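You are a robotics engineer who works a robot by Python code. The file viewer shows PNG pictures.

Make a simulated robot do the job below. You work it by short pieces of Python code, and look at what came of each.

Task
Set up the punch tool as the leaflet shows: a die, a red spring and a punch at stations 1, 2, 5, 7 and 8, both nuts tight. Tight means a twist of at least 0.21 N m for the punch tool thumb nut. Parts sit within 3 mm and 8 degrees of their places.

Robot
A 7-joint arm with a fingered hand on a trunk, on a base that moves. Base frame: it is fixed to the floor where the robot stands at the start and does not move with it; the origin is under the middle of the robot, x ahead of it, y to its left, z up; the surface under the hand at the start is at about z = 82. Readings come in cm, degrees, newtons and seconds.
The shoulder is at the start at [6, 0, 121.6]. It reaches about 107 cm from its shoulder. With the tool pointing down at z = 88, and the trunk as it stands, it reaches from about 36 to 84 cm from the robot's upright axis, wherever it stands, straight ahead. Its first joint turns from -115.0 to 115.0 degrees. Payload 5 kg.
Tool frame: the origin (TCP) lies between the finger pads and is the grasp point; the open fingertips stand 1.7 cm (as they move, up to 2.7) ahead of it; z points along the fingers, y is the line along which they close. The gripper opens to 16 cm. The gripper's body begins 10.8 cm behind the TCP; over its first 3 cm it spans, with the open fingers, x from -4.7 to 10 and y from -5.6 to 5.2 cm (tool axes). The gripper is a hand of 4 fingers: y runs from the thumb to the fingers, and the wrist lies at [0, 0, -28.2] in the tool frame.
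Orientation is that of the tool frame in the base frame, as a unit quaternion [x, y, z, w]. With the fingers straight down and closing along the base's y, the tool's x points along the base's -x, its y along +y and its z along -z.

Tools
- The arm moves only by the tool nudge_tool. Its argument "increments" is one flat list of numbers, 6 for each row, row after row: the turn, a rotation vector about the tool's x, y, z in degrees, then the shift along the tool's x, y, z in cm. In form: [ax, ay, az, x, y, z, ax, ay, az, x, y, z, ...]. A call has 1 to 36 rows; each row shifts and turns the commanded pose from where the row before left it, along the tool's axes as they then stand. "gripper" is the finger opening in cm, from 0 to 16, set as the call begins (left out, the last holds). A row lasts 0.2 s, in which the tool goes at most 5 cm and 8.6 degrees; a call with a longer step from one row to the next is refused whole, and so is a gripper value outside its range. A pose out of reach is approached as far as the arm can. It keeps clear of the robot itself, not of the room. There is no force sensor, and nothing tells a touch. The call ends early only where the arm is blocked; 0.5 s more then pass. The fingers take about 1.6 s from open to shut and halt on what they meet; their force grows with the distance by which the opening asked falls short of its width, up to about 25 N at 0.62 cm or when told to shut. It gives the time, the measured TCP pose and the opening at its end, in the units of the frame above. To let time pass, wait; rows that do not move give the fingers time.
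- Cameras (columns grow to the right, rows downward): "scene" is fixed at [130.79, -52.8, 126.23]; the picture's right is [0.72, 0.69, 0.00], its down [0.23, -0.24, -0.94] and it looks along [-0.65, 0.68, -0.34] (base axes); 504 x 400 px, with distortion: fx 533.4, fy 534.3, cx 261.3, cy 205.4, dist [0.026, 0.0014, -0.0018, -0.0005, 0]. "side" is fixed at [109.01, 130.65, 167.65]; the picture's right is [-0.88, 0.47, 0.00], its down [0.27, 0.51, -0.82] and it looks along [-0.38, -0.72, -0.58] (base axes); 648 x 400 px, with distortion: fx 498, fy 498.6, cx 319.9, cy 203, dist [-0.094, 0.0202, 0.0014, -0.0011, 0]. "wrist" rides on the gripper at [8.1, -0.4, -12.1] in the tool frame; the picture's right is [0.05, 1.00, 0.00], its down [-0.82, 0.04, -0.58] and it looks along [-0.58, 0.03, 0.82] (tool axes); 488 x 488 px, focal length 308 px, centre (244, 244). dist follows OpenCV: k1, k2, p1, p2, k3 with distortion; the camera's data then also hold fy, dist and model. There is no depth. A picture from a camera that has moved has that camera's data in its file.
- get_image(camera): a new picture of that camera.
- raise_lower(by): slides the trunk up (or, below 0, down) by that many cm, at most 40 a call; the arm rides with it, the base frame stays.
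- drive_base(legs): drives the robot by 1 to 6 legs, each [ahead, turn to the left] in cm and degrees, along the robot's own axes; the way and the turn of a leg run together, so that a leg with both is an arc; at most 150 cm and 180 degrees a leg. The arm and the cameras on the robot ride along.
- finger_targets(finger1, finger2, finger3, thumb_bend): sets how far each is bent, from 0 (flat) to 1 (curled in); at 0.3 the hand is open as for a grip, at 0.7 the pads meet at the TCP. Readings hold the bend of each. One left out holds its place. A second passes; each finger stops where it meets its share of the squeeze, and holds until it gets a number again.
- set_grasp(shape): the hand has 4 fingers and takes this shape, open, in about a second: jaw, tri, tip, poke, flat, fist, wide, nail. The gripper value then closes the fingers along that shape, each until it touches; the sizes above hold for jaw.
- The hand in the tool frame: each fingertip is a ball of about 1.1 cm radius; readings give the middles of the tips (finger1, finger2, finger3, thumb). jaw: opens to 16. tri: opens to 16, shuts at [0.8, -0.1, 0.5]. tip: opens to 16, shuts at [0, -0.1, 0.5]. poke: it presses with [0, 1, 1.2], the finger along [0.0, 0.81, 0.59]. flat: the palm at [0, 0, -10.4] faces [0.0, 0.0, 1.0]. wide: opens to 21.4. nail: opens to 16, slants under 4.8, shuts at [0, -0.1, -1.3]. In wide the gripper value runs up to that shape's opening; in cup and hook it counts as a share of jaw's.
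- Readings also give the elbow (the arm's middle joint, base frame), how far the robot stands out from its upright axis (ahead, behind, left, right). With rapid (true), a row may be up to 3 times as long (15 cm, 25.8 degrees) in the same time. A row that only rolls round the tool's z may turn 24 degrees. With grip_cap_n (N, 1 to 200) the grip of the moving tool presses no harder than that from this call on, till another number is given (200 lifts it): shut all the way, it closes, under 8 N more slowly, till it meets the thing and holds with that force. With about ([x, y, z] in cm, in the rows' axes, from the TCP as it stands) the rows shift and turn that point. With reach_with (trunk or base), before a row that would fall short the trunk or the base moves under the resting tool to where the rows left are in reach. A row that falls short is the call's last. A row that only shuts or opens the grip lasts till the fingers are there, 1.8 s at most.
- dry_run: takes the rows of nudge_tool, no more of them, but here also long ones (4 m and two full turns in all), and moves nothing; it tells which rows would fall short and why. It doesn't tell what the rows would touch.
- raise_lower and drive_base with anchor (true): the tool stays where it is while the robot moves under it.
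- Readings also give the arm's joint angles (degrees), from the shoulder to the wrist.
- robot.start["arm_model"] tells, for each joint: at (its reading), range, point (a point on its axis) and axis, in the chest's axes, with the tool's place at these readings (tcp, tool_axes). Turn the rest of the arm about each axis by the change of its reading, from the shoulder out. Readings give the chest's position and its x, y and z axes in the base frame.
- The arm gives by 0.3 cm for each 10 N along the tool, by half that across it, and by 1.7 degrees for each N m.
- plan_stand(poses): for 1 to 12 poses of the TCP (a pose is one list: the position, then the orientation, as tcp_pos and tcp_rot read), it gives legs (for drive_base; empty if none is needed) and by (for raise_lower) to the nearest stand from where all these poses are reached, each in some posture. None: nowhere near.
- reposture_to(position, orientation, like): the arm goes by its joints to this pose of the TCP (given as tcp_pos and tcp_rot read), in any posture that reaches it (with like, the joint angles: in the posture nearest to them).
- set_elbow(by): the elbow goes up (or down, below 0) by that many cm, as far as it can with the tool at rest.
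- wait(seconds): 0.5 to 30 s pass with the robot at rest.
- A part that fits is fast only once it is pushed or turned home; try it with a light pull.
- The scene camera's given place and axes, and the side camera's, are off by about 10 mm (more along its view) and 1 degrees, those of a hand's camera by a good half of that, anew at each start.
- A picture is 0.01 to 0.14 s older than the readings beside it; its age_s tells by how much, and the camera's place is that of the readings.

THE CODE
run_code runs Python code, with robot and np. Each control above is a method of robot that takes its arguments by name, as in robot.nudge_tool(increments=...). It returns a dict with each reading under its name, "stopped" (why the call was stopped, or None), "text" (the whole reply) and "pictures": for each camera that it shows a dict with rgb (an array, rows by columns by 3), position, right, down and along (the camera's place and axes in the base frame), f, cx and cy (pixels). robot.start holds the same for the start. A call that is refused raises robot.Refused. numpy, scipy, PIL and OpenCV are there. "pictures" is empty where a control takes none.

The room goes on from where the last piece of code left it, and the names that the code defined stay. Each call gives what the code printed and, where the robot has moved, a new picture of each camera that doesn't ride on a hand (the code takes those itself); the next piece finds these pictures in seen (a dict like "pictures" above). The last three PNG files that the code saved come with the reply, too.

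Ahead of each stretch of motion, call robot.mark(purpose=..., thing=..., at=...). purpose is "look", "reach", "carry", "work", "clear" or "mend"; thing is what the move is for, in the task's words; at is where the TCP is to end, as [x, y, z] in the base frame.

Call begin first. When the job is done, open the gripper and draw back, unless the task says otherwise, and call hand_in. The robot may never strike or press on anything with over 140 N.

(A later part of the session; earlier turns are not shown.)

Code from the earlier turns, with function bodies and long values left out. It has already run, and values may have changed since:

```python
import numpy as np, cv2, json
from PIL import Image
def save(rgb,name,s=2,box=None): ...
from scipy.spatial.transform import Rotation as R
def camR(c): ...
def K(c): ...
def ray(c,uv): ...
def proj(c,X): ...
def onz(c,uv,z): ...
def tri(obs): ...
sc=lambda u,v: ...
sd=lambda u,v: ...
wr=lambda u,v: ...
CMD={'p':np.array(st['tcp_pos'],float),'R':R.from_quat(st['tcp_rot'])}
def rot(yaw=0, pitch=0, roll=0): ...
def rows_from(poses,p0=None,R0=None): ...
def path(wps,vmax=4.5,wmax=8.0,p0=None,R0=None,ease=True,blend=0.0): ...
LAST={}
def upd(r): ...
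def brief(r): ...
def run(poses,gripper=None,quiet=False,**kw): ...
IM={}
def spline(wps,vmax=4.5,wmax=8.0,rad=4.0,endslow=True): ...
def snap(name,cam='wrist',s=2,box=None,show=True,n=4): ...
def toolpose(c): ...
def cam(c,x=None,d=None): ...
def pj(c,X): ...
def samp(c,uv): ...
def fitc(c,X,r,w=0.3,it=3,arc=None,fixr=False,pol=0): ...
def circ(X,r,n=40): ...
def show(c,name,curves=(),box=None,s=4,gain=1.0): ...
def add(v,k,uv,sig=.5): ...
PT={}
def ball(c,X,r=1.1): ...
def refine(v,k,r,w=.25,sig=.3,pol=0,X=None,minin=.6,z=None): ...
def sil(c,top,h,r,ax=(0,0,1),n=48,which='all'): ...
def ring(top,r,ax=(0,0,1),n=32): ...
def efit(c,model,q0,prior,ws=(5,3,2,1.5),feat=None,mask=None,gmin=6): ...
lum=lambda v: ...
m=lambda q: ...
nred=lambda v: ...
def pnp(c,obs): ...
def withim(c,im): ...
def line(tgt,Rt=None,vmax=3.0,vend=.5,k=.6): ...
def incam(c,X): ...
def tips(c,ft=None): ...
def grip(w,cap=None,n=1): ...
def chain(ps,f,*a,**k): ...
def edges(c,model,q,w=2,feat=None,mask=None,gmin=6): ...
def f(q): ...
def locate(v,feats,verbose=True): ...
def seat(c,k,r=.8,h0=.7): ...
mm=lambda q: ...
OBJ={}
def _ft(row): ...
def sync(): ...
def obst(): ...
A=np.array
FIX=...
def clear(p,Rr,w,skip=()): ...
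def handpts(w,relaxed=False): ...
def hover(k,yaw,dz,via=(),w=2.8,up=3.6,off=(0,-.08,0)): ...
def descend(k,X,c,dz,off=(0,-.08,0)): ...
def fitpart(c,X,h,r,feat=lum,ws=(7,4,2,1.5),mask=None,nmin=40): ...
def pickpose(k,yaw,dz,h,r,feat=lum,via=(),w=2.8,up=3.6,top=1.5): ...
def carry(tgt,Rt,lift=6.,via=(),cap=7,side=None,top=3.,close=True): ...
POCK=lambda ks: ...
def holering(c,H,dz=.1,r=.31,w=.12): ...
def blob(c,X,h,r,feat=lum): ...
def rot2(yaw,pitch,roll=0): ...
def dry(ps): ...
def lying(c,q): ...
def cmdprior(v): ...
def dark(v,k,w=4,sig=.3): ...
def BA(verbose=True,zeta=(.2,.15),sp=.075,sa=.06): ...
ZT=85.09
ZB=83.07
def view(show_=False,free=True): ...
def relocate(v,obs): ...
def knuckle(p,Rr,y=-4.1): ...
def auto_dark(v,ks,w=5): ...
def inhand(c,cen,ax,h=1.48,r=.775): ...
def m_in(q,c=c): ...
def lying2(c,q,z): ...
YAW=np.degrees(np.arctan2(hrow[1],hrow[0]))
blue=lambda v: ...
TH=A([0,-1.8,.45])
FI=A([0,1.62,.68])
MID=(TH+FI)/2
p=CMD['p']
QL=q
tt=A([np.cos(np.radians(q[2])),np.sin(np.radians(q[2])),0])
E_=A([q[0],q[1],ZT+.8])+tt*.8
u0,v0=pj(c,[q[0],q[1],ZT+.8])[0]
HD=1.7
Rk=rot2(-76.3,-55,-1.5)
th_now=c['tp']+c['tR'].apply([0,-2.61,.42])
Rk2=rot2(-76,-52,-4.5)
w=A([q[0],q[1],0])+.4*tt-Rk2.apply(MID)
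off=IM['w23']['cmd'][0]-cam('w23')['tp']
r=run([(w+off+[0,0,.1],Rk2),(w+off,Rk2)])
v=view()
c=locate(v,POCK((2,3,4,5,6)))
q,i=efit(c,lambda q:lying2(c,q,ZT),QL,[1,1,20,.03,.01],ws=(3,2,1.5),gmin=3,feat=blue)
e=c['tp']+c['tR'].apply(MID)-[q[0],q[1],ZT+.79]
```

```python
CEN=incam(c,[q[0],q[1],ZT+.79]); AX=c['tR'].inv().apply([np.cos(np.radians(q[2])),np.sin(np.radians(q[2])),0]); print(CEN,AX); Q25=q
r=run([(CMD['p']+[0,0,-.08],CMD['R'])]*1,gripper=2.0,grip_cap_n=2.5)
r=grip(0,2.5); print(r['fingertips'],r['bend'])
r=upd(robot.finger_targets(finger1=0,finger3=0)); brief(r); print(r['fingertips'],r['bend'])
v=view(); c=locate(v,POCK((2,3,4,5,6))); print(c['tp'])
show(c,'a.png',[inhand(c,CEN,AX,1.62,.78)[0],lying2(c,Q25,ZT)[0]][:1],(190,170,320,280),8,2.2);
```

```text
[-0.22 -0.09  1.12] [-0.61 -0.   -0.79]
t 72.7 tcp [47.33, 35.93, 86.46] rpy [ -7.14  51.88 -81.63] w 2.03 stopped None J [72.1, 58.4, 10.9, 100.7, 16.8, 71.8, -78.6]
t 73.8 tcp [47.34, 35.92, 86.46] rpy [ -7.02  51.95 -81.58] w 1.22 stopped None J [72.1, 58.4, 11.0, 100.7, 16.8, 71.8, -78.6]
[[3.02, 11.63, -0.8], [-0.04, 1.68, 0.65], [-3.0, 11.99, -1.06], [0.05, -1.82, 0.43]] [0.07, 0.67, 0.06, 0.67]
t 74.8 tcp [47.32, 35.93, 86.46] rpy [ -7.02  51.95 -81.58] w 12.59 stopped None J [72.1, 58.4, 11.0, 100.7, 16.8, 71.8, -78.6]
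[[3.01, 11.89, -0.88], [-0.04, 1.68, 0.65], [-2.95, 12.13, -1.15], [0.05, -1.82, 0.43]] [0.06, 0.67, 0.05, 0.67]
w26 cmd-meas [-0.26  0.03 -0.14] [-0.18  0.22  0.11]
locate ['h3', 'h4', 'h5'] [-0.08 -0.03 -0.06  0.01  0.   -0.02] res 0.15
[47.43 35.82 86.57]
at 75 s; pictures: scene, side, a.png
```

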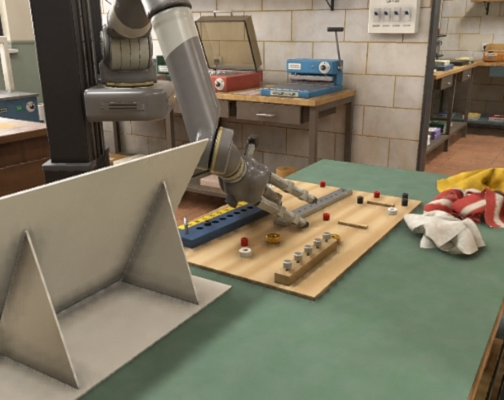

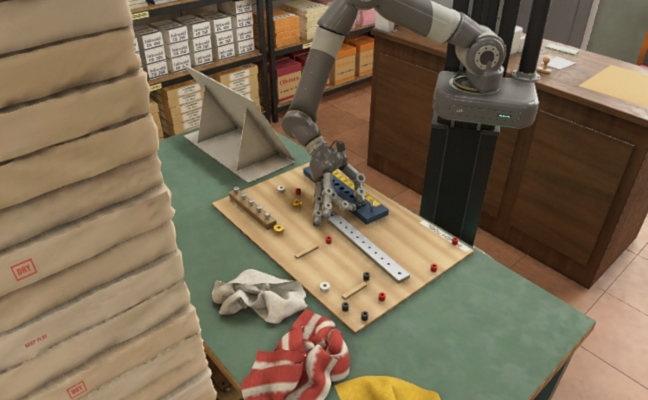

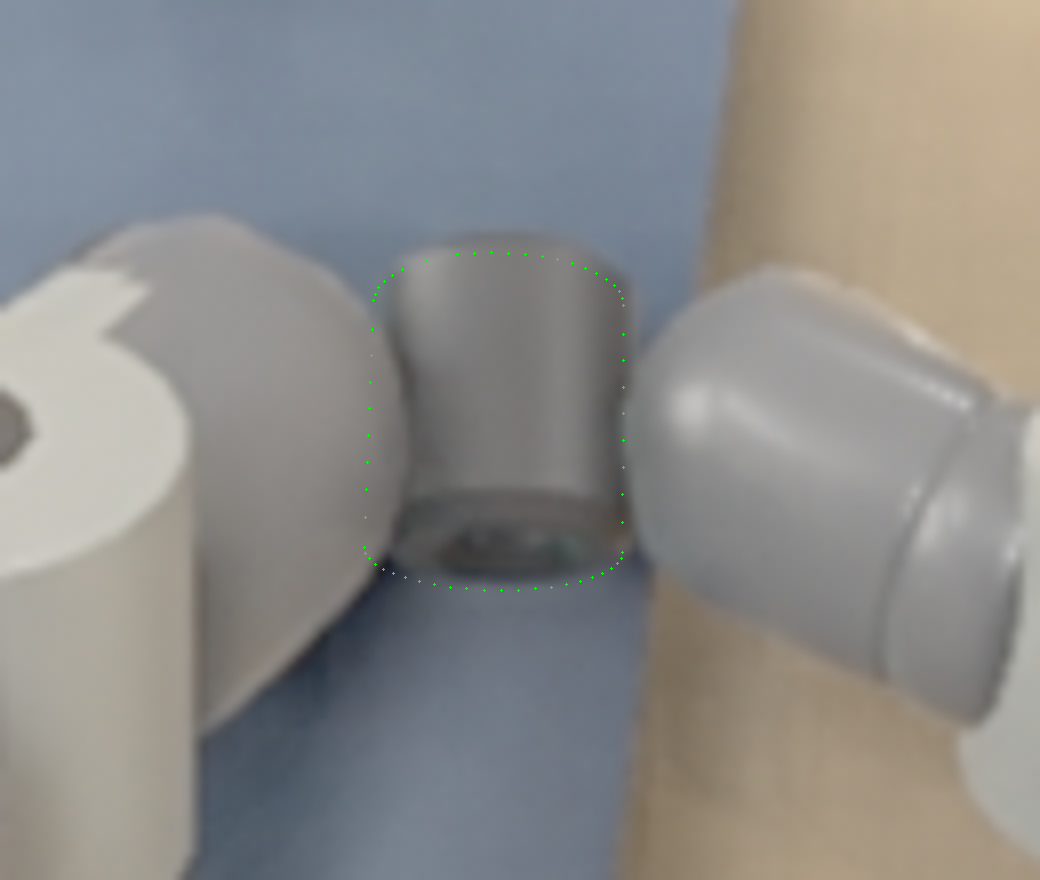

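```python
mk=lambda uv,X,N:(np.abs(uv[:,0]-254)<10)|(uv[:,1]<211)
q,i=efit(c,lambda q:lying2(c,q,ZT),[Q25[0]+.05,Q25[1],Q25[2],1.63,.78],[1,1,1.,.01,.005],ws=(3,2,1.5),gmin=3,feat=blue,mask=mk); print(q,i)
CEN=incam(c,[q[0],q[1],ZT+.79]); AX=c['tR'].inv().apply([np.cos(np.radians(q[2])),np.sin(np.radians(q[2])),0]); print(CEN,AX); V26=v
a=show(c,None,[inhand(c,CEN,AX,1.63,.78)[0]],(210,180,300,270),7,2.2)
R0=rot2(YAW,38,0); ax0=R0.apply(AX); rv=np.cross(ax0,[0,0,1]); Rq=R.from_rotvec(rv/np.linalg.norm(rv)*np.arcsin(np.linalg.norm(rv)))*R0; print(np.degrees(np.linalg.norm(rv)),Rq.apply(AX))
BOT=CEN-.85*AX
tgt=A([*PT['h2'][:2],ZT+.8])-Rq.apply(BOT)+A([-.13,.05,-.05]); p=CMD['p']; print(tgt,'thumb over base at the rim',(Rq.apply(TH-BOT))[2],'spare',tgt+Rq.apply([3,11.9,-.88]))
robot.mark(purpose='carry',thing='die',at=[float(x) for x in tgt-[0,0,.6]])
from scipy.spatial.transform import Slerp
sl=Slerp([0,1],R.concatenate([CMD['R'],Rq])); ps=[(p+[0,0,.6],CMD['R'])]
for j in range(1,13):
    u_=j/12; z=np.interp(u_,[0,.15,.7,1],[p[2]+.6,p[2]+1.5,tgt[2]+.9,tgt[2]]); s_=min(1,u_*1.4); xy=p+(tgt-p)*(3*s_**2-2*s_**3); ps.append((A([xy[0],xy[1],z]),sl(u_)))
r=run(ps); print(r['fingertips'],r['bend'])
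v=view(True); c=cam(v)
Image.fromarray(np.hstack([a,show(c,None,[inhand(c,CEN,AX,1.63,.78)[0],circ(PT['h2'],.825),circ(PT['h1'],.825)],(210,180,300,270),7,2.2)])).save('a.png')
```

```text
[ 47.16  36.55 -76.44   1.65   0.77] {'med': 0.29, 'n': 36, 'of': 64, 'sd': array([0.01, 0.01, 0.77, 0.01, 0.01])}
[-0.07 -0.03  1.03] [-0.61 -0.01 -0.79]
0.34403604703299734 [-0. -0.  1.]
[44.95 34.17 87.46] thumb over base at the rim 1.2767682477142746 spare [56.44 38.39 86.25]
t 77.9 tcp [44.9, 33.99, 87.38] rpy [ -0.66 -37.92 -83.34] w 12.58 stopped None J [-17.4, 55.6, -40.8, 118.2, -11.1, 38.3, 17.1]
[[3.01, 11.89, -0.88], [-0.04, 1.68, 0.65], [-2.95, 12.13, -1.15], [0.05, -1.82, 0.43]] [0.06, 0.67, 0.05, 0.67]
w27 cmd-meas [-0.    0.07  0.11] [-0.07 -0.04  0.02]
at 78 s; pictures: scene, side, w27.png, a.png
```

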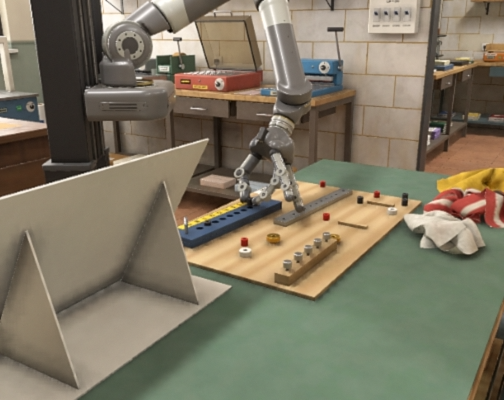

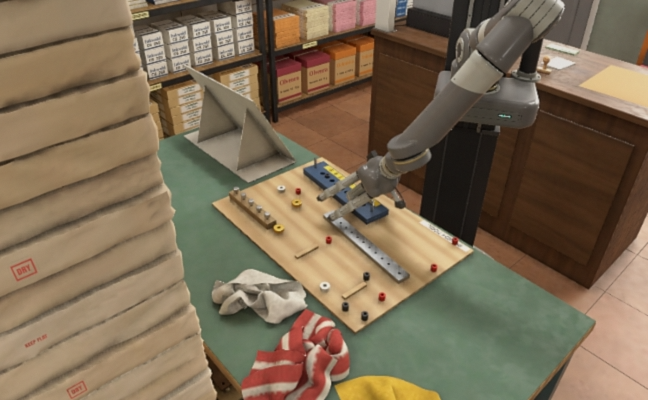

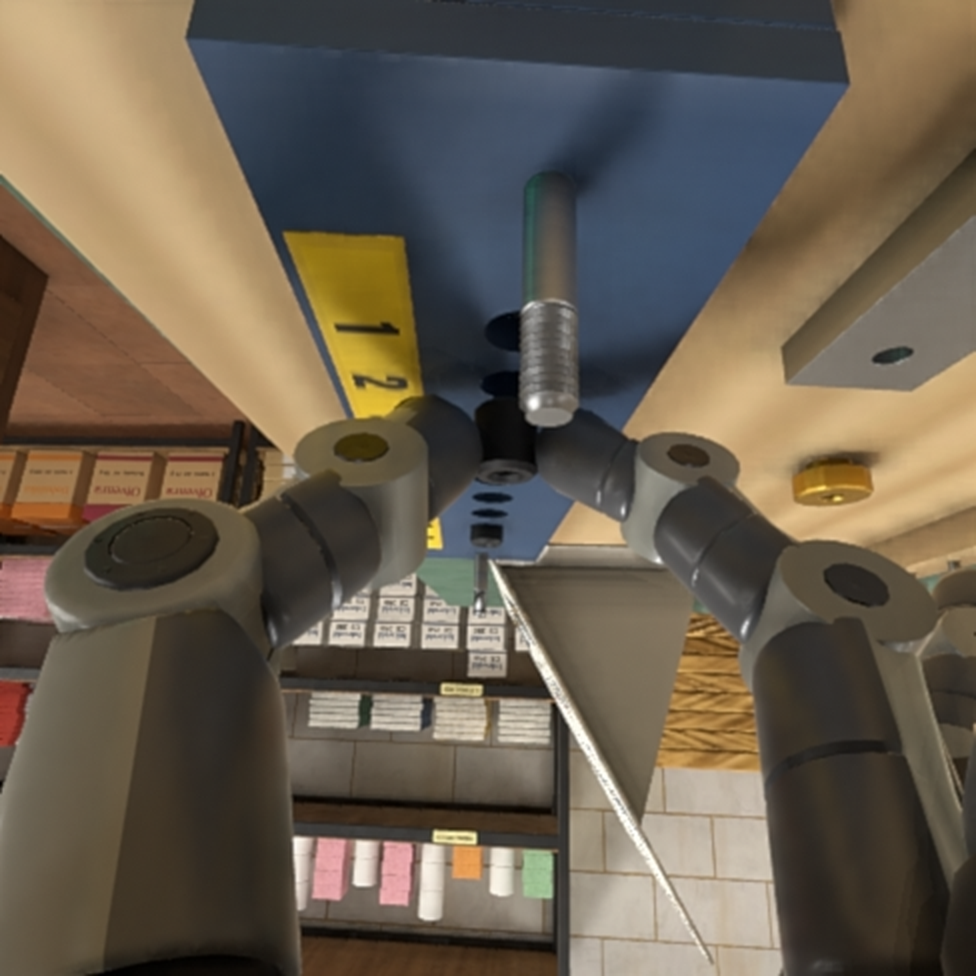

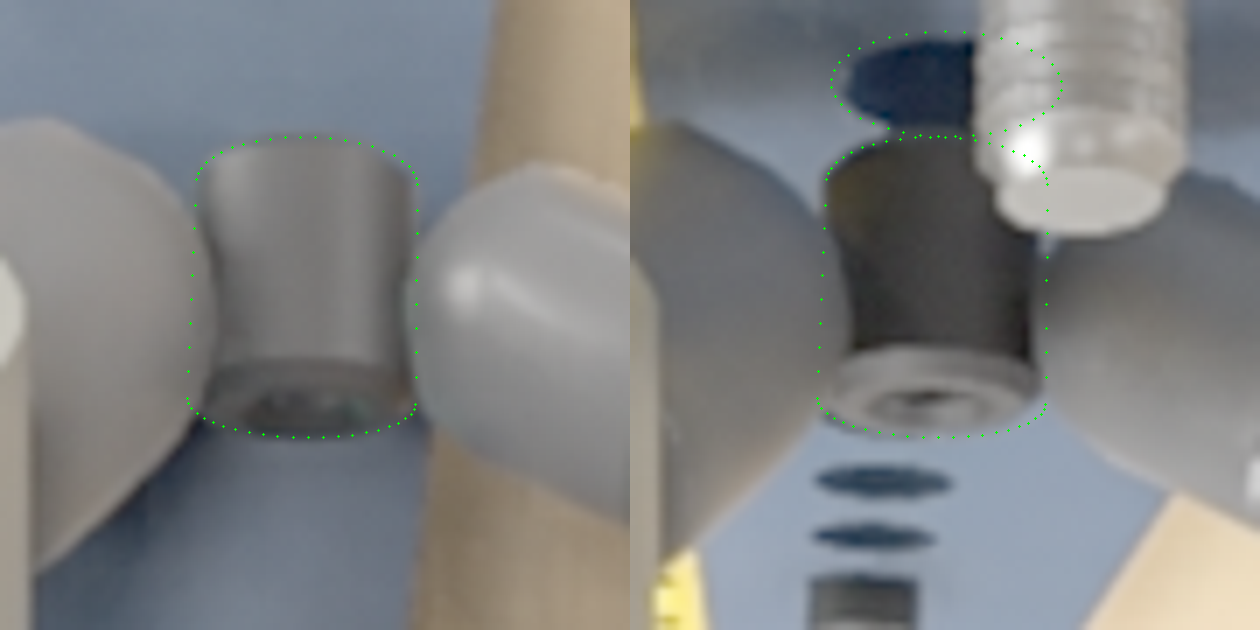

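```python
def corner(v,uv,feat,w=5):
    g=feat(np.asarray(IM[v]['rgb'],np.float32)).astype(np.float32)
    return cv2.cornerSubPix(np.ascontiguousarray(g),np.array([[uv]],np.float32),(w,w),(-1,-1),(3,50,1e-3))[0,0].astype(float)
yb=lambda v:v[...,0]-v[...,2]
CN={'w22':dict(cA=(362,266),cB=(594,278),lA=(358,333),lB=(423,335)),'w23':dict(cA=(317,294),cB=(559,329),lA=(301,377),lB=(364,386)),'w24':dict(cA=(301,257),cB=(570,293),lA=(279,347),lB=(352,355))}
for k in ['cA','cB','lA','lB']:
    Xs=[onz(cam(v),corner(v,wr(*CN[v][k]),yb),ZT) for v in CN]; PT[k]=np.mean(Xs,0); print(k,PT[k],np.std(Xs,0))
v='w27'; o={k:corner(v,wr(*p),yb) for k,p in dict(cA=(187,37),cB=(849,84),lA=(283,231),lB=(405,236)).items()}
o.update({'h6':A([210+(884-630)/7-.5,180+482/7-.5]),'h7':A([210+(874-630)/7-.5,180+538/7-.5])}); print(o)
c=relocate(v,o); print(c['tp'],CMD['p'])
bot=c['tp']+c['tR'].apply(BOT); print('die bottom from pocket',bot-PT['h2'])
Y,rr,md,inl=fitc(c,PT['sL'],.32,.08); print('stud top',Y,rr,PT['sL'])
show(c,'a.png',[inhand(c,CEN,AX,1.63,.78)[0]]+[circ(PT['h%d'%i],.825) for i in (1,2,6,7)]+[circ([*PT['sL'][:2],ZT],.4),circ(PT['sL'],.32)],(210,70,310,280),6,2.2);
```

```text
cA [39.67 41.31 85.09] [0.01 0.02 0.  ]
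cB [47.54 42.19 85.09] [0.01 0.02 0.  ]
lA [40.19 38.21 85.09] [0.01 0.01 0.  ]
lB [42.24 38.48 85.09] [0.   0.01 0.  ]
{'cA': array([92.22, 19.07]), 'cB': array([424.49,  42.14]), 'lA': array([139.65, 116.62]), 'lB': array([201.13, 118.31]), 'h6': array([245.79, 248.36]), 'h7': array([244.36, 256.36])}
[ 0.03 -0.08  0.01  0.02 -0.02 -0.09] [ 0.5  0.8  0.5  0.2 -1.7 -2.9 -0.6 -1.6 -0.2  0.  -0.2 -0. ]
[44.97 34.03 87.36] [44.95 34.17 87.46]
die bottom from pocket [-0.1  -0.09  0.65]
stud top [44.41 39.8  88.73] 0.31473789687649545 [44.37 39.88 88.73]
at 78 s; pictures: a.png
```

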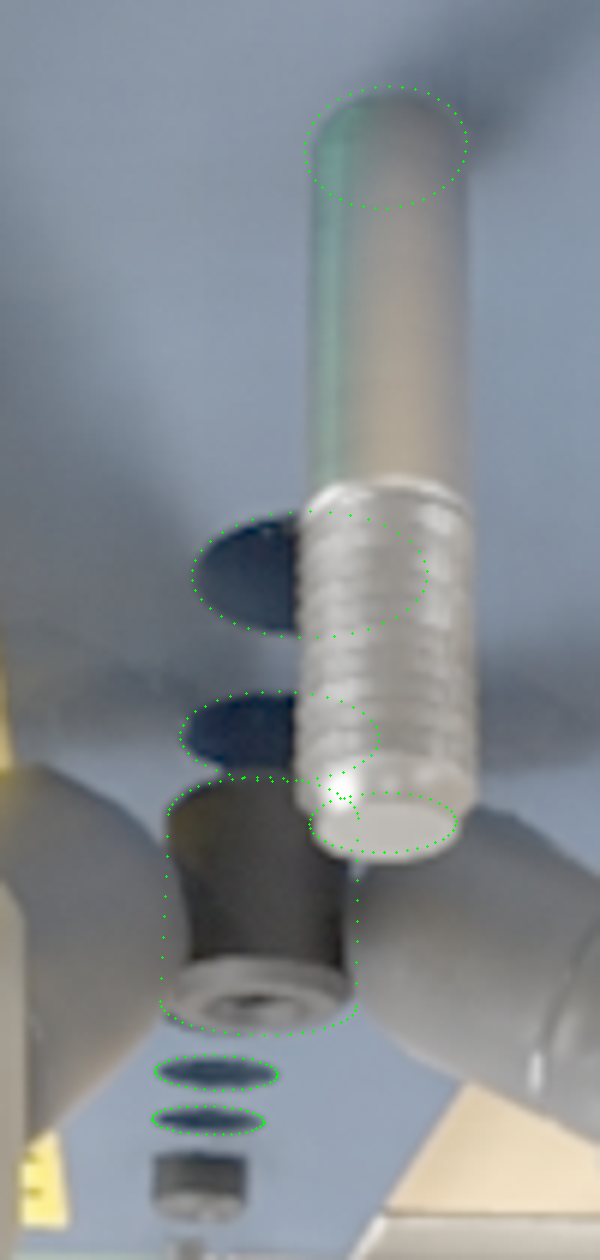

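```python
for k in ['lA','lB']: o.pop(k)
for it in range(2):
    for k in ['h1','h2']:
        c=cam(v); q_,i=efit(c,lambda q:ring([q[0],q[1],ZT],.825,n=64),PT[k][:2],[1,1],ws=(2.5,1.5),feat=lum,gmin=2,mask=lambda uv,X,N:(uv[:,0]<257.5)&(uv[:,1]<197)); o[k]=pj(c,[*q_,ZT])[0]; print(k,q_-PT[k][:2],i['n'],i['med'])
    c=relocate(v,o)
bot=c['tp']+c['tR'].apply(BOT); print('die bottom from pocket',bot-PT['h2'],c['tp'])
d=PT['h2']-bot; p=CMD['p']+d
r=run([(p+[0,0,.4],Rq),(p+[0,0,.2],Rq),(p+[0,0,.08],Rq)])
v=view(True); c=cam(v)
o={k:corner(v,pj(c,PT[k])[0],yb,6) for k in ['cA','cB'] if pj(c,PT[k])[0].min()>8}
for it in range(2):
    for k in ['h1']:
        c=cam(v); q_,i=efit(c,lambda q:ring([q[0],q[1],ZT],.825,n=64),PT[k][:2],[1,1],ws=(3,1.5),feat=lum,gmin=2,mask=lambda uv,X,N:(uv[:,0]<pj(c,[*PT['sL'][:2],87.3])[0,0]-17)); o[k]=pj(c,[*q_,ZT])[0]; print(k,q_-PT[k][:2],i['n'],i['med'])
    c=relocate(v,o)
bot=c['tp']+c['tR'].apply(BOT); print('die bottom from pocket',bot-PT['h2'],c['tp'])
show(c,'a.png',[inhand(c,CEN,AX,1.63,.78)[0]]+[circ(PT['h%d'%i],.825) for i in (1,2,7)],(200,150,310,280),8,2.4);
```

```text
h1 [ 0.02 -0.01] 27 0.12
h2 [0.02 0.  ] 23 0.23
[ 0.03 -0.09  0.01  0.02  0.01 -0.08] [ 0.2  0.3  0.6 -0.  -0.3  0.  -0.3 -0.1 -0.5 -0.3 -0.6 -0.2]
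h1 [ 0.02 -0.01] 27 0.11
h2 [ 0.03 -0.01] 23 0.23
[ 0.03 -0.09  0.01  0.02  0.01 -0.08] [ 0.2  0.3  0.6 -0.  -0.3  0.  -0.3 -0.1 -0.5 -0.3 -0.6 -0.2]
die bottom from pocket [-0.1  -0.1   0.65] [44.98 34.02 87.36]
t 78.9 tcp [44.84, 34.46, 87.04] rpy [ -0.92 -37.9  -83.08] w 12.38 stopped None J [-17.3, 56.2, -40.4, 117.6, -11.0, 38.5, 17.1]
w28 cmd-meas [ 0.01 -0.05 -0.17] [ 0.05 -0.3  -0.13]
h1 [0.09 0.08] 22 0.12
[ 0.03 -0.11 -0.06  0.01 -0.   -0.02] [ 0.1  0.   0.1  0.1 -0.7 -0.4]
h1 [ 0.03 -0.01] 25 0.15
[ 0.03 -0.11 -0.06  0.01 -0.   -0.02] [ 0.1  0.   0.1  0.1 -0.7 -0.3]
die bottom from pocket [-0.02  0.09  0.3 ] [45.06 34.22 87.01]
at 79 s; pictures: scene, side, w28.png, a.png
```

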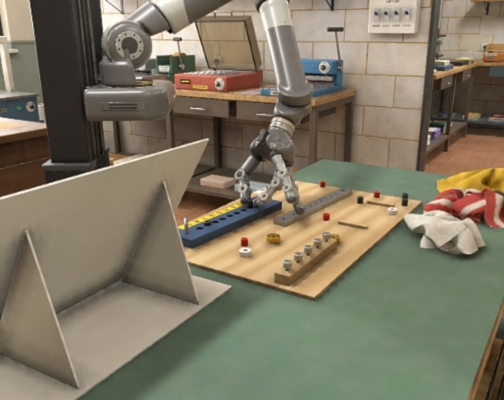

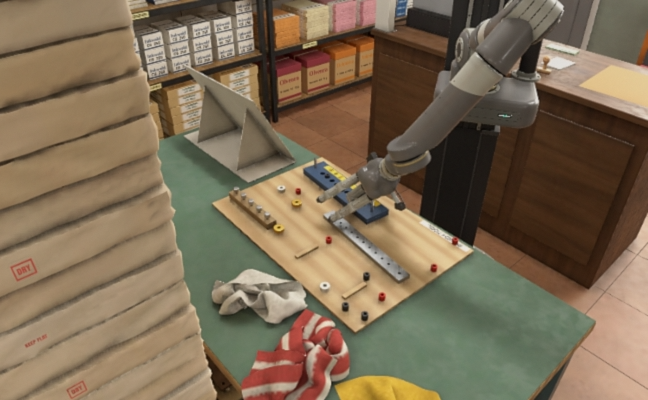

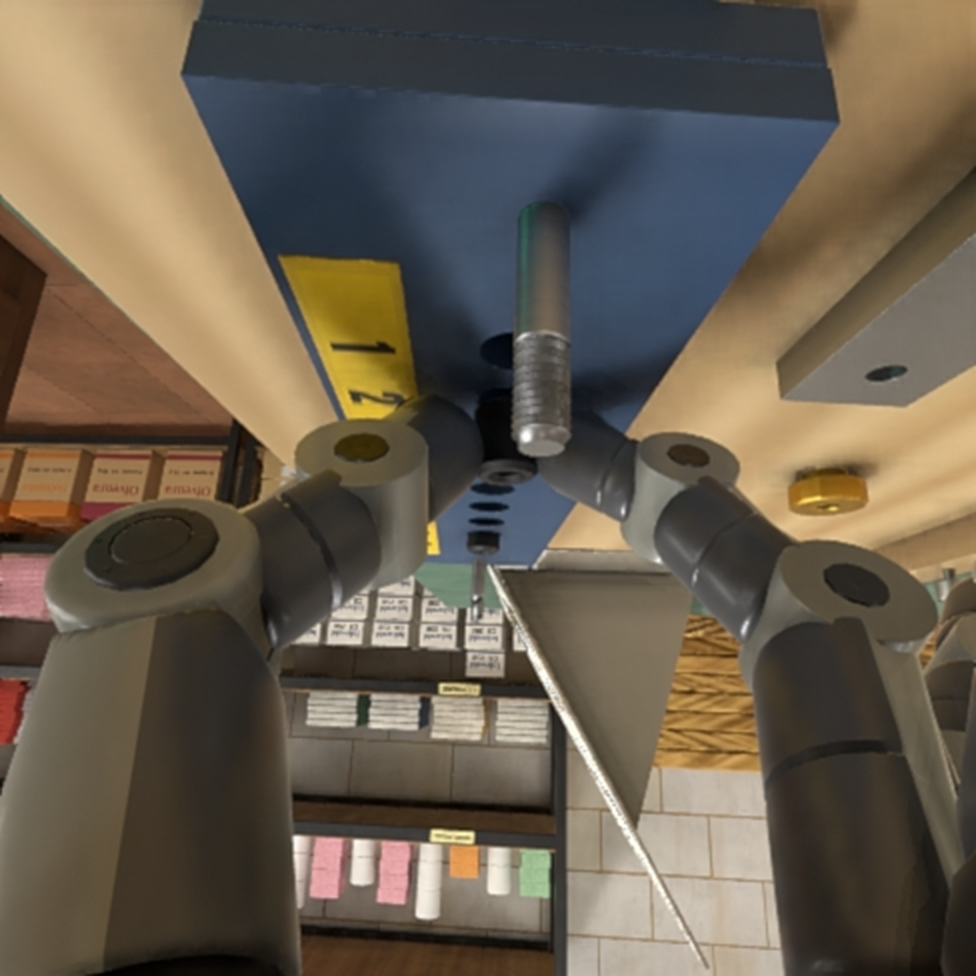

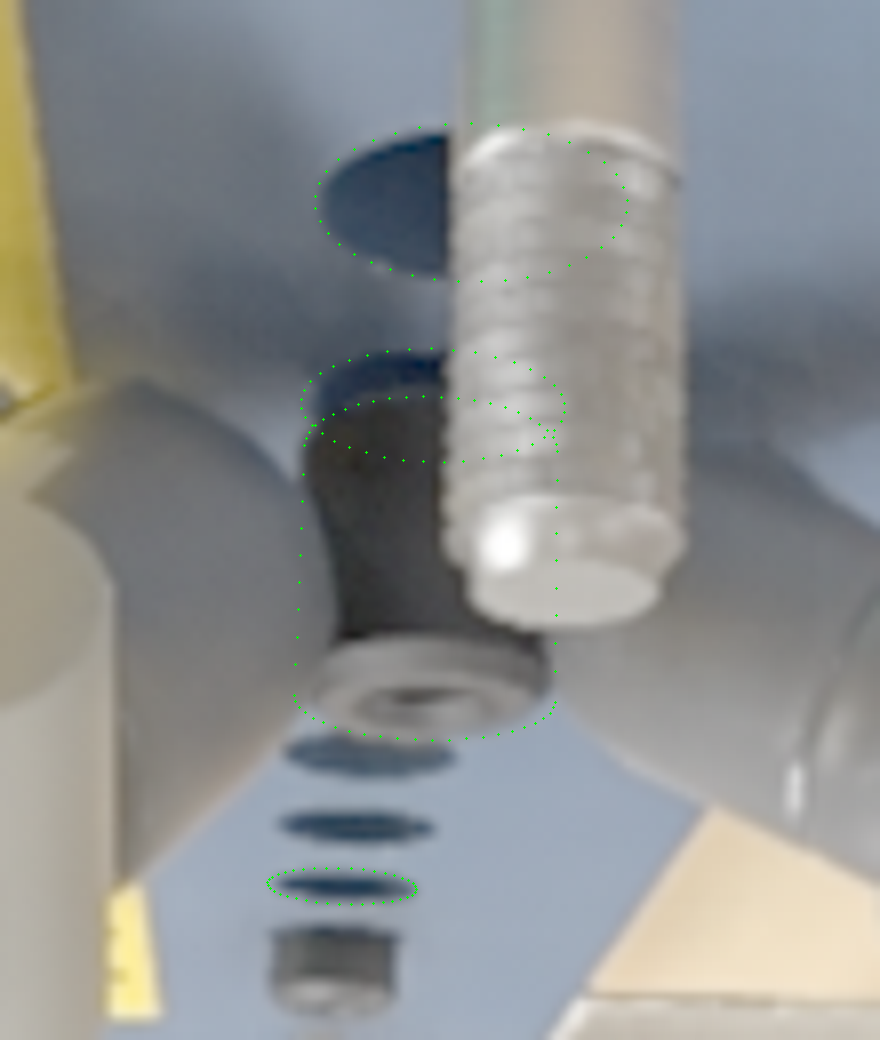

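```python
IM[v]['contact']=True
r=run([(CMD['p']+[0.01,-.01,.17],Rq)])
v=view(); c=cam(v)
o={k:corner(v,pj(c,PT[k])[0],yb,6) for k in ['cA','cB']}
for it in range(2):
    c=cam(v); q_,i=efit(c,lambda q:ring([q[0],q[1],ZT],.825,n=64),PT['h1'][:2],[1,1],ws=(3,1.5),feat=lum,gmin=2,mask=lambda uv,X,N:(uv[:,0]<pj(c,[*PT['sL'][:2],87.3])[0,0]-17)); o['h1']=pj(c,[*q_,ZT])[0]
    c=relocate(v,o)
bot=c['tp']+c['tR'].apply(BOT); e=bot-PT['h2']; print('die bottom from pocket',e,c['tp'])
if np.linalg.norm(e[:2])<.08:
    r=upd(robot.finger_targets(finger2=.645,thumb_bend=.64)); brief(r); print(r['fingertips'])
    v=view(); c=cam(v)
show(c,'a.png',[circ(PT['h%d'%i],.825) for i in (1,2,7)],(200,150,310,280),8,2.4); s=snap('s','scene',9,(200,170,330,240),n=6)
```

```text
t 79.6 tcp [45.08, 34.29, 86.96] rpy [ -0.6  -37.92 -83.02] w 11.78 stopped None J [-17.2, 56.1, -40.5, 117.5, -11.1, 38.6, 17.0]
w29 cmd-meas [-0.06 -0.03  0.01] [-0.05 -0.14 -0.16]
[ 0.12 -0.06  0.04  0.01  0.01 -0.01] [ 0.   0.2  0.2  0.  -0.7 -0.4]
[ 0.12 -0.06  0.04  0.01  0.01 -0.01] [ 0.   0.2  0.2  0.  -0.7 -0.4]
die bottom from pocket [0.15 0.12 0.38] [45.22 34.24 87.09]
at 80 s; pictures: scene, side, a.png, s.png
```

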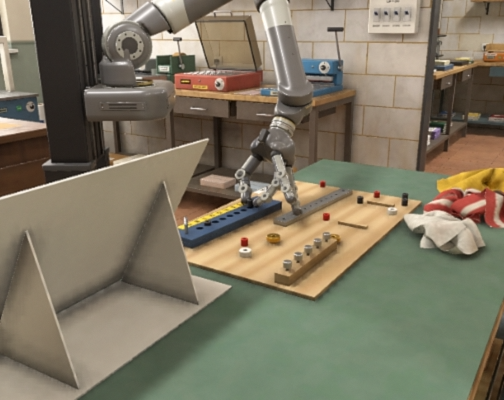

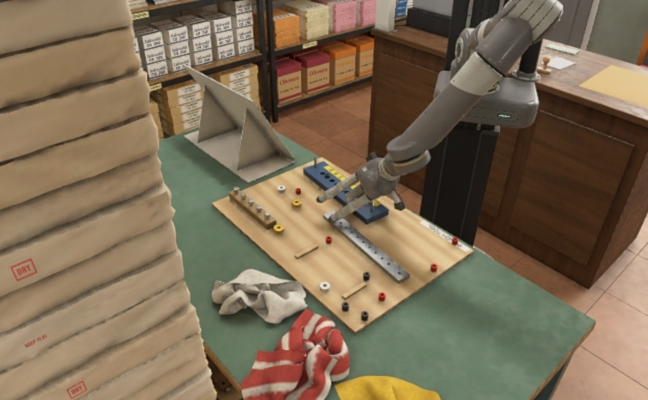

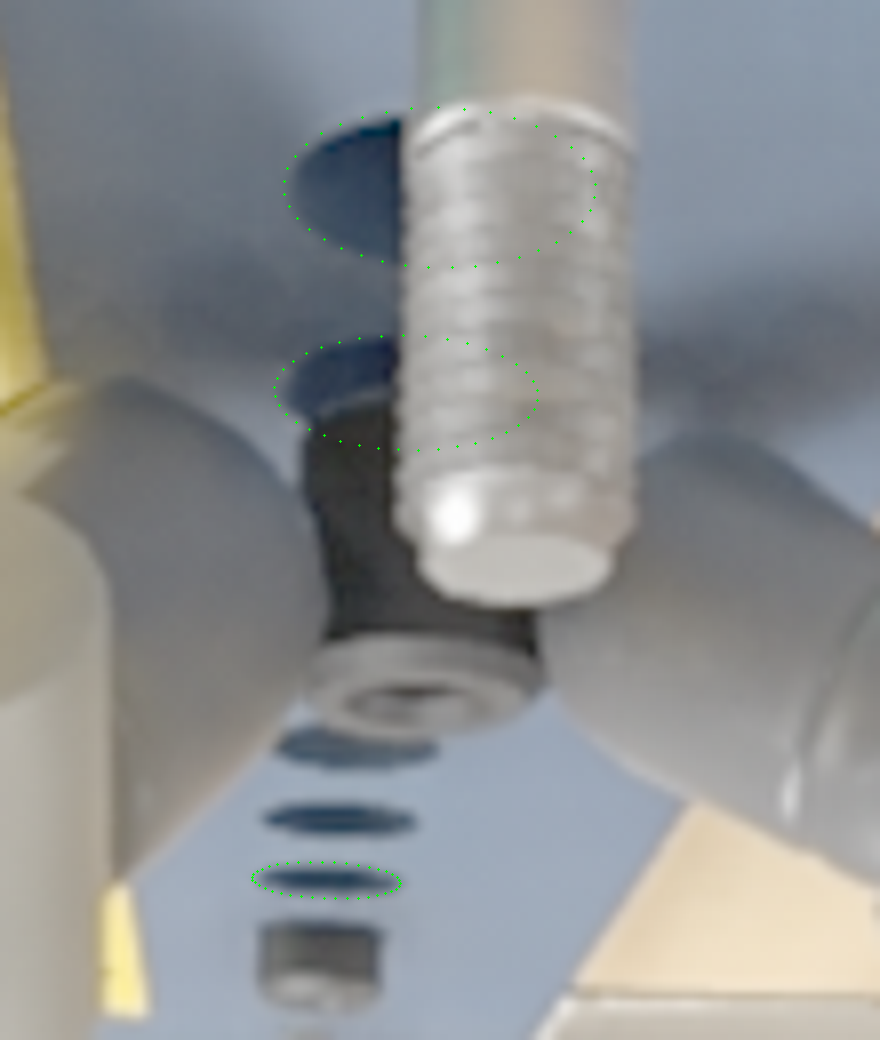

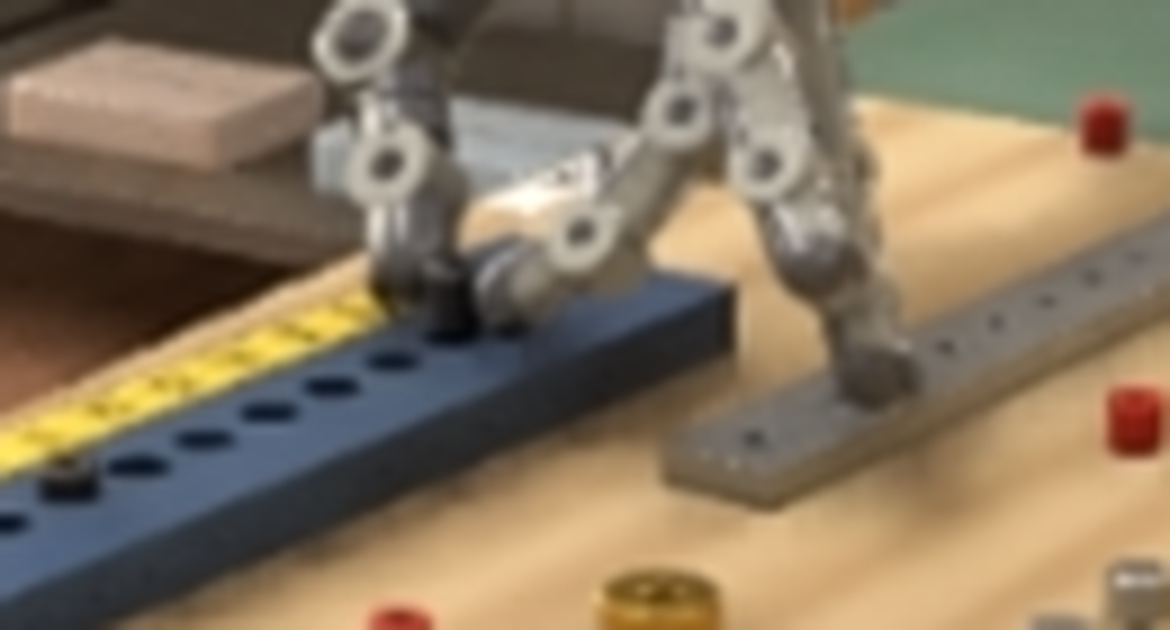

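```python
print(LAST['fingertips'],LAST['bend'],c['tp']+c['tR'].apply(LAST['fingertips'][0]))
BOT2=BOT+A([0,-.035,0])
r=run([(CMD['p']+[-.12,-.11,-.04],Rq)]); print(r['fingertips'])
v=view(); c=cam(v)
o={k:corner(v,pj(c,PT[k])[0],yb,6) for k in ['cA','cB']}
for it in range(2):
    c=cam(v); q_,i=efit(c,lambda q:ring([q[0],q[1],ZT],.825,n=64),PT['h1'][:2],[1,1],ws=(3,1.5),feat=lum,gmin=2,mask=lambda uv,X,N:(uv[:,0]<pj(c,[*PT['sL'][:2],87.3])[0,0]-17)); o['h1']=pj(c,[*q_,ZT])[0]
    c=relocate(v,o)
bot=c['tp']+c['tR'].apply(BOT2); e=bot-PT['h2']; print('die bottom from pocket',e,c['tp'])
if np.linalg.norm(e[:2])<.09:
    r=upd(robot.finger_targets(finger1=0,finger2=.645,finger3=0,thumb_bend=.64)); brief(r); print(r['fingertips'])
    v=view(); c=cam(v)
show(c,'a.png',[circ(PT['h%d'%i],.825) for i in (1,2,7)],(200,150,310,280),8,2.4); s=snap('s','scene',9,(200,170,330,240),n=6)
```

```text
[[2.99, 11.15, -0.32], [-0.04, 1.68, 0.65], [-2.98, 12.12, -1.1], [0.05, -1.82, 0.43]] [0.12, 0.67, 0.04, 0.67] [56.   38.05 85.42]
t 80.3 tcp [44.9, 34.23, 87.11] rpy [ -0.65 -37.81 -83.09] w 11.13 stopped None J [-17.4, 56.0, -40.6, 118.1, -11.0, 38.0, 17.3]
[[2.93, 10.37, 0.15], [-0.04, 1.68, 0.65], [-2.93, 11.62, -0.83], [0.05, -1.82, 0.43]]
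w30 cmd-meas [-0.08  0.14  0.01] [-0.06 -0.12 -0.25]
[-0.03  0.09  0.06  0.02 -0.02 -0.04] [ 0.  -0.1  0.2  0.4 -0.8 -0.3]
[-0.03  0.09  0.06  0.02 -0.02 -0.04] [ 0.  -0.1  0.2  0.4 -0.7 -0.3]
die bottom from pocket [-0.13 -0.02  0.36] [44.98 34.1  87.07]
at 80 s; pictures: scene, side, a.png, s.png
```

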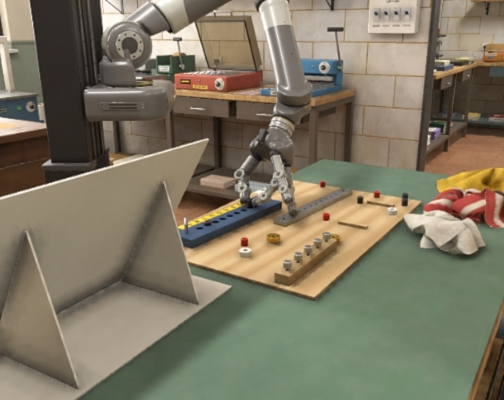

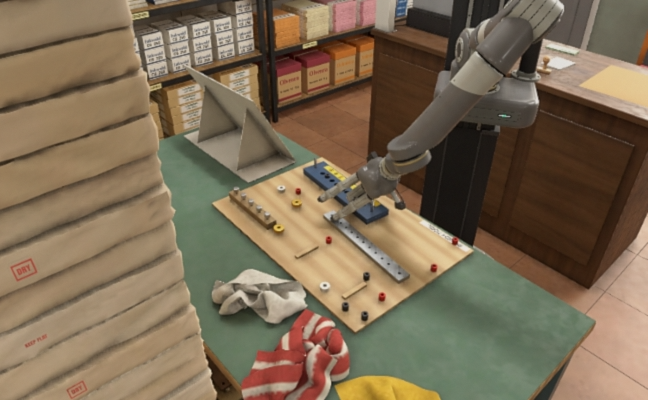

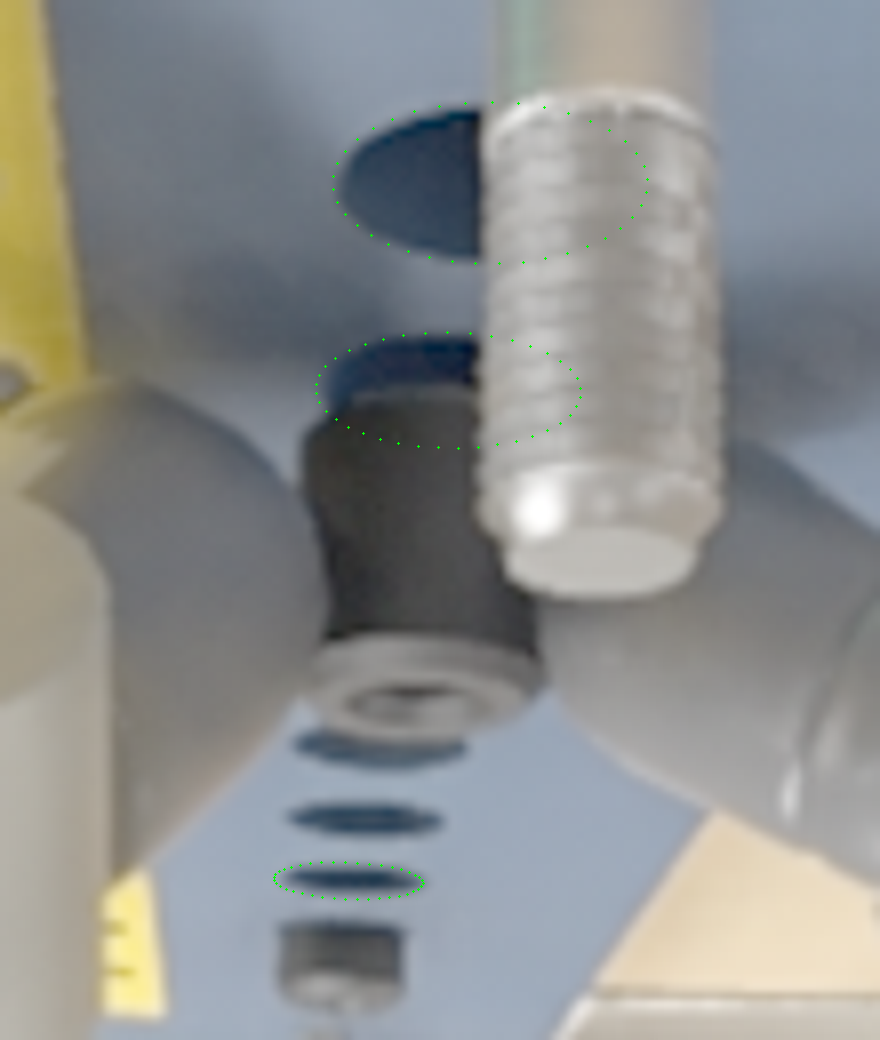

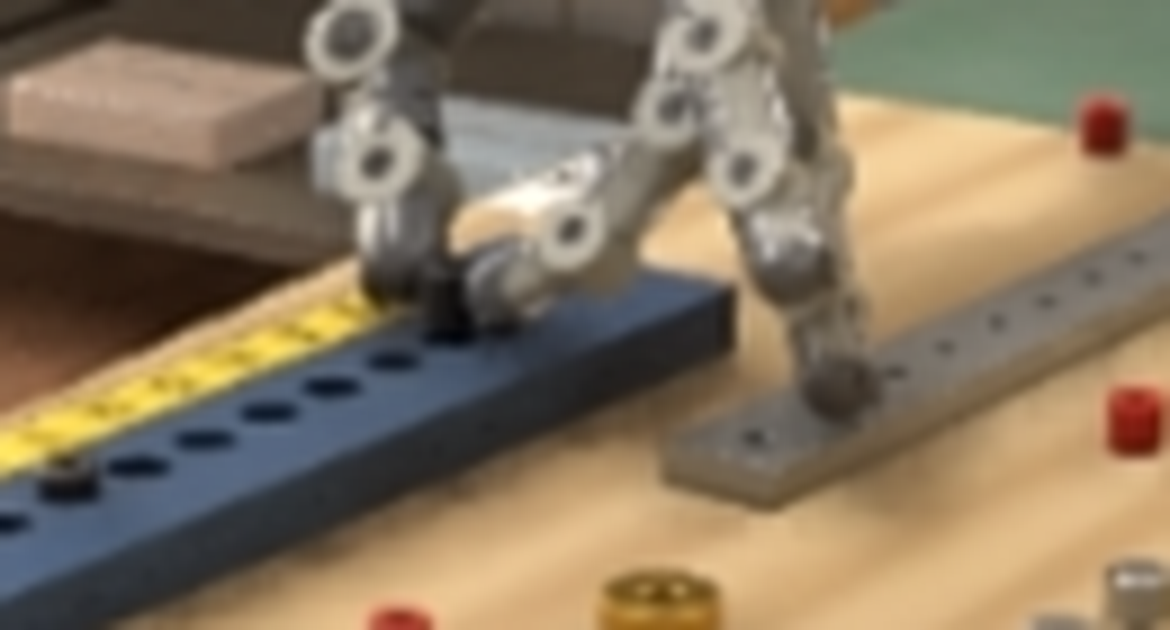

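```python
r=run([(CMD['p']+[.11,.02,-.02],Rq)]*2); print(r['fingertips'])
def loc2():
    v=view(); c=cam(v); o={k:corner(v,pj(c,PT[k])[0],yb,6) for k in ['cA','cB']}
    for it in range(2):
        c=cam(v); q_,i=efit(c,lambda q:ring([q[0],q[1],ZT],.825,n=64),PT['h1'][:2],[1,1],ws=(3,1.5),feat=lum,gmin=2,mask=lambda uv,X,N:(uv[:,0]<pj(c,[*PT['sL'][:2],87.3])[0,0]-17)); o['h1']=pj(c,[*q_,ZT])[0]
        c=relocate(v,o)
    return v,c
v,c=loc2(); bot=c['tp']+c['tR'].apply(BOT2); e=bot-PT['h2']; print('die bottom from pocket',e,c['tp'])
if np.linalg.norm(e[:2])<.1:
    r=grip(2.6,n=3); print(r['fingertips'])
    v=view(); c=cam(v)
show(c,'a.png',[circ(PT['h%d'%i],.825) for i in (1,2,7)],(200,150,310,280),8,2.4); s=snap('s','scene',9,(200,170,330,240),n=6)
```

```text
t 80.7 tcp [44.97, 34.31, 87.15] rpy [ -0.46 -37.82 -83.16] w 11.13 stopped None J [-17.3, 56.0, -40.6, 117.8, -11.0, 38.1, 17.2]
[[2.93, 10.37, 0.15], [-0.04, 1.68, 0.65], [-2.93, 11.62, -0.83], [0.05, -1.82, 0.43]]
w31 cmd-meas [ 0.03  0.07 -0.09] [-0.08 -0.14 -0.22]
[ 0.12 -0.   -0.    0.01 -0.02 -0.05] [ 0.1 -0.1  0.2  0.3 -1.  -0.3]
[ 0.12 -0.   -0.    0.01 -0.02 -0.05] [ 0.1 -0.1  0.2  0.3 -0.9 -0.3]
die bottom from pocket [ 0.02 -0.03  0.38] [45.13 34.1  87.09]
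t 82.4 tcp [44.96, 34.3, 87.13] rpy [ -0.62 -37.84 -83.18] w 2.49 stopped None J [-17.2, 56.0, -40.5, 117.8, -11.0, 38.2, 17.1]
[[2.94, 12.21, -1.21], [-0.07, 2.37, 0.66], [-3.0, 11.97, -1.09], [0.03, -2.55, 0.39]]
w32 cmd-meas [ 0.04  0.08 -0.08] [-0.04 -0.22 -0.22]
at 82 s; pictures: scene, side, a.png, s.png
```

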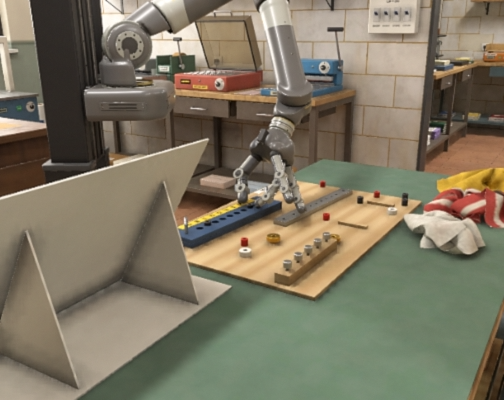

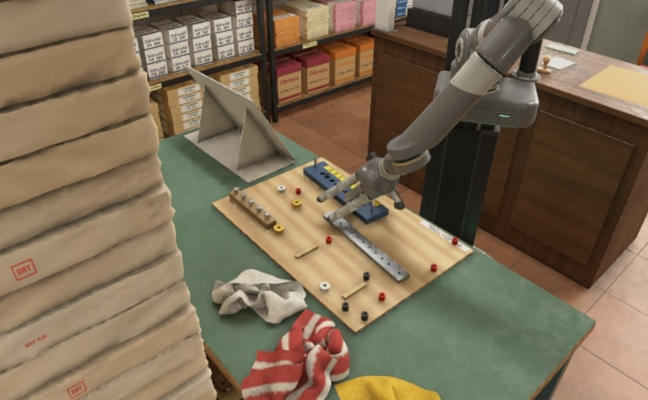

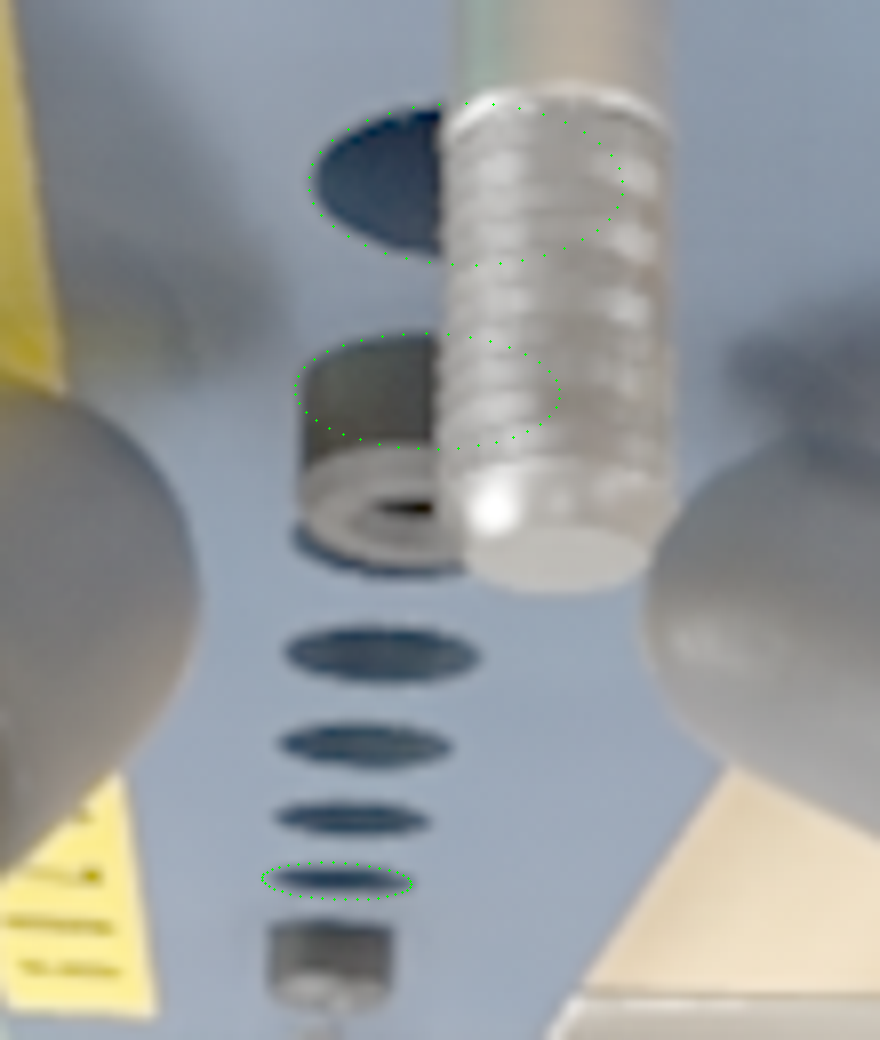

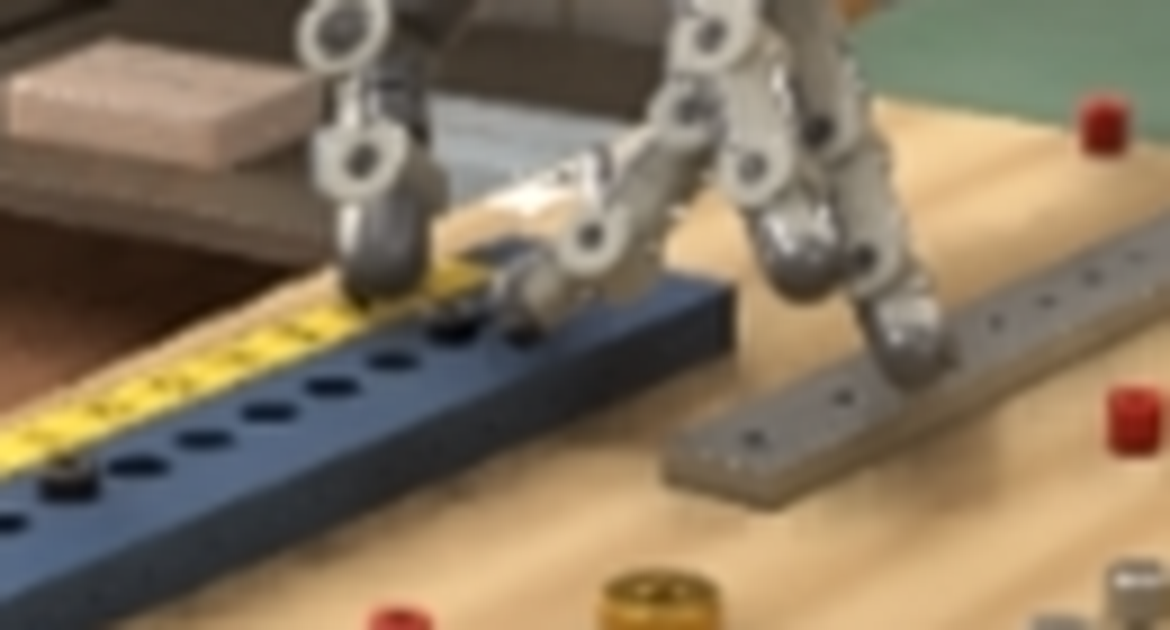

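```python
FIX['D8']=(PT['h8'][:2],PT['h8'][:2],.8,ZT+.9); FIX['D2']=(PT['h2'][:2],PT['h2'][:2],.8,ZT+.9)
for k in ['d2','d3','d4']: OBJ[k][2]=ZB+HD
robot.mark(purpose='reach',thing='die',at=[58.8,60.0,83.5])
p=CMD['p']; Rg=rot(-135)
r=run(spline([(p+[0,0,5.5],Rq),(OBJ['d2']+[-1,-2,9],Rg)],endslow=False))
r=upd(robot.set_grasp(shape='nail')); print(r['fingertips'],r['bend'])
sync()
r=run(line(OBJ['d2']+[0,0,4.0],Rg,vmax=1.2,vend=.6),gripper=2.8,grip_cap_n=200); print(r['text'])
v=view(True); c=cam(v); s=snap('s','scene',9,(290,125,420,225),n=6); s=snap('sd','side',9,(290,200,420,320),n=6)
```

```text
t 85.0 tcp [57.92, 57.72, 93.56] rpy [  -0.11    0.04 -135.08] w 2.5 stopped None J [-3.9, 50.6, -34.4, 88.5, 17.7, 60.4, 33.0]
[[2.95, 12.11, -1.16], [-0.13, 8.92, 0.69], [-3.0, 11.97, -1.09], [-0.02, -8.84, 0.54]] [0.03, 0.31, 0.04, 0.32]
sync [-0.    0.02  0.03] [ 0.02 -0.02 -0.03]
t 87.6 tcp [58.98, 59.99, 88.8] rpy [  -0.17    0.19 -134.97] w 6.68 stopped None J [-2.8, 57.2, -32.2, 83.2, 20.3, 58.5, 34.7]
t: 87.6
tcp_pos: [58.98, 59.99, 88.8]
tcp_rot: [0.924, 0.383, 0.001, -0.002]
gripper_width: 6.68
shape: nail
bend: [0.03, 0.63, 0.04, 0.49]
fingertips: [[2.95, 12.11, -1.16], [-0.03, 3.32, -1.0], [-3.0, 11.97, -1.09], [0.05, -5.43, 0.42]]
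joint angles: [-2.8, 57.2, -32.2, 83.2, 20.3, 58.5, 34.7]
elbow: [27.03, 54.53, 139.87]
joints allow a turn about the tool's z of: [170.0, -250.0]
trunk travel left (down, up): [-82.5, 16.5]
robot x, y, heading: [-0.95, 25.49, 46.4]
stands out: [77.0, 30.2, 34.5, 34.5]
chest position: [-1.05, 25.52, 121.5]
chest axes: [[0.6884, 0.7253, -0.0001], [-0.7253, 0.6884, -0.0001], [0.0, 0.0001, 1.0]]
w33 cmd-meas [-0.18  0.07 -0.05] [-0.16  0.06 -0.05]
at 88 s; pictures: scene, side, w33.png, s.png, sd.png
```

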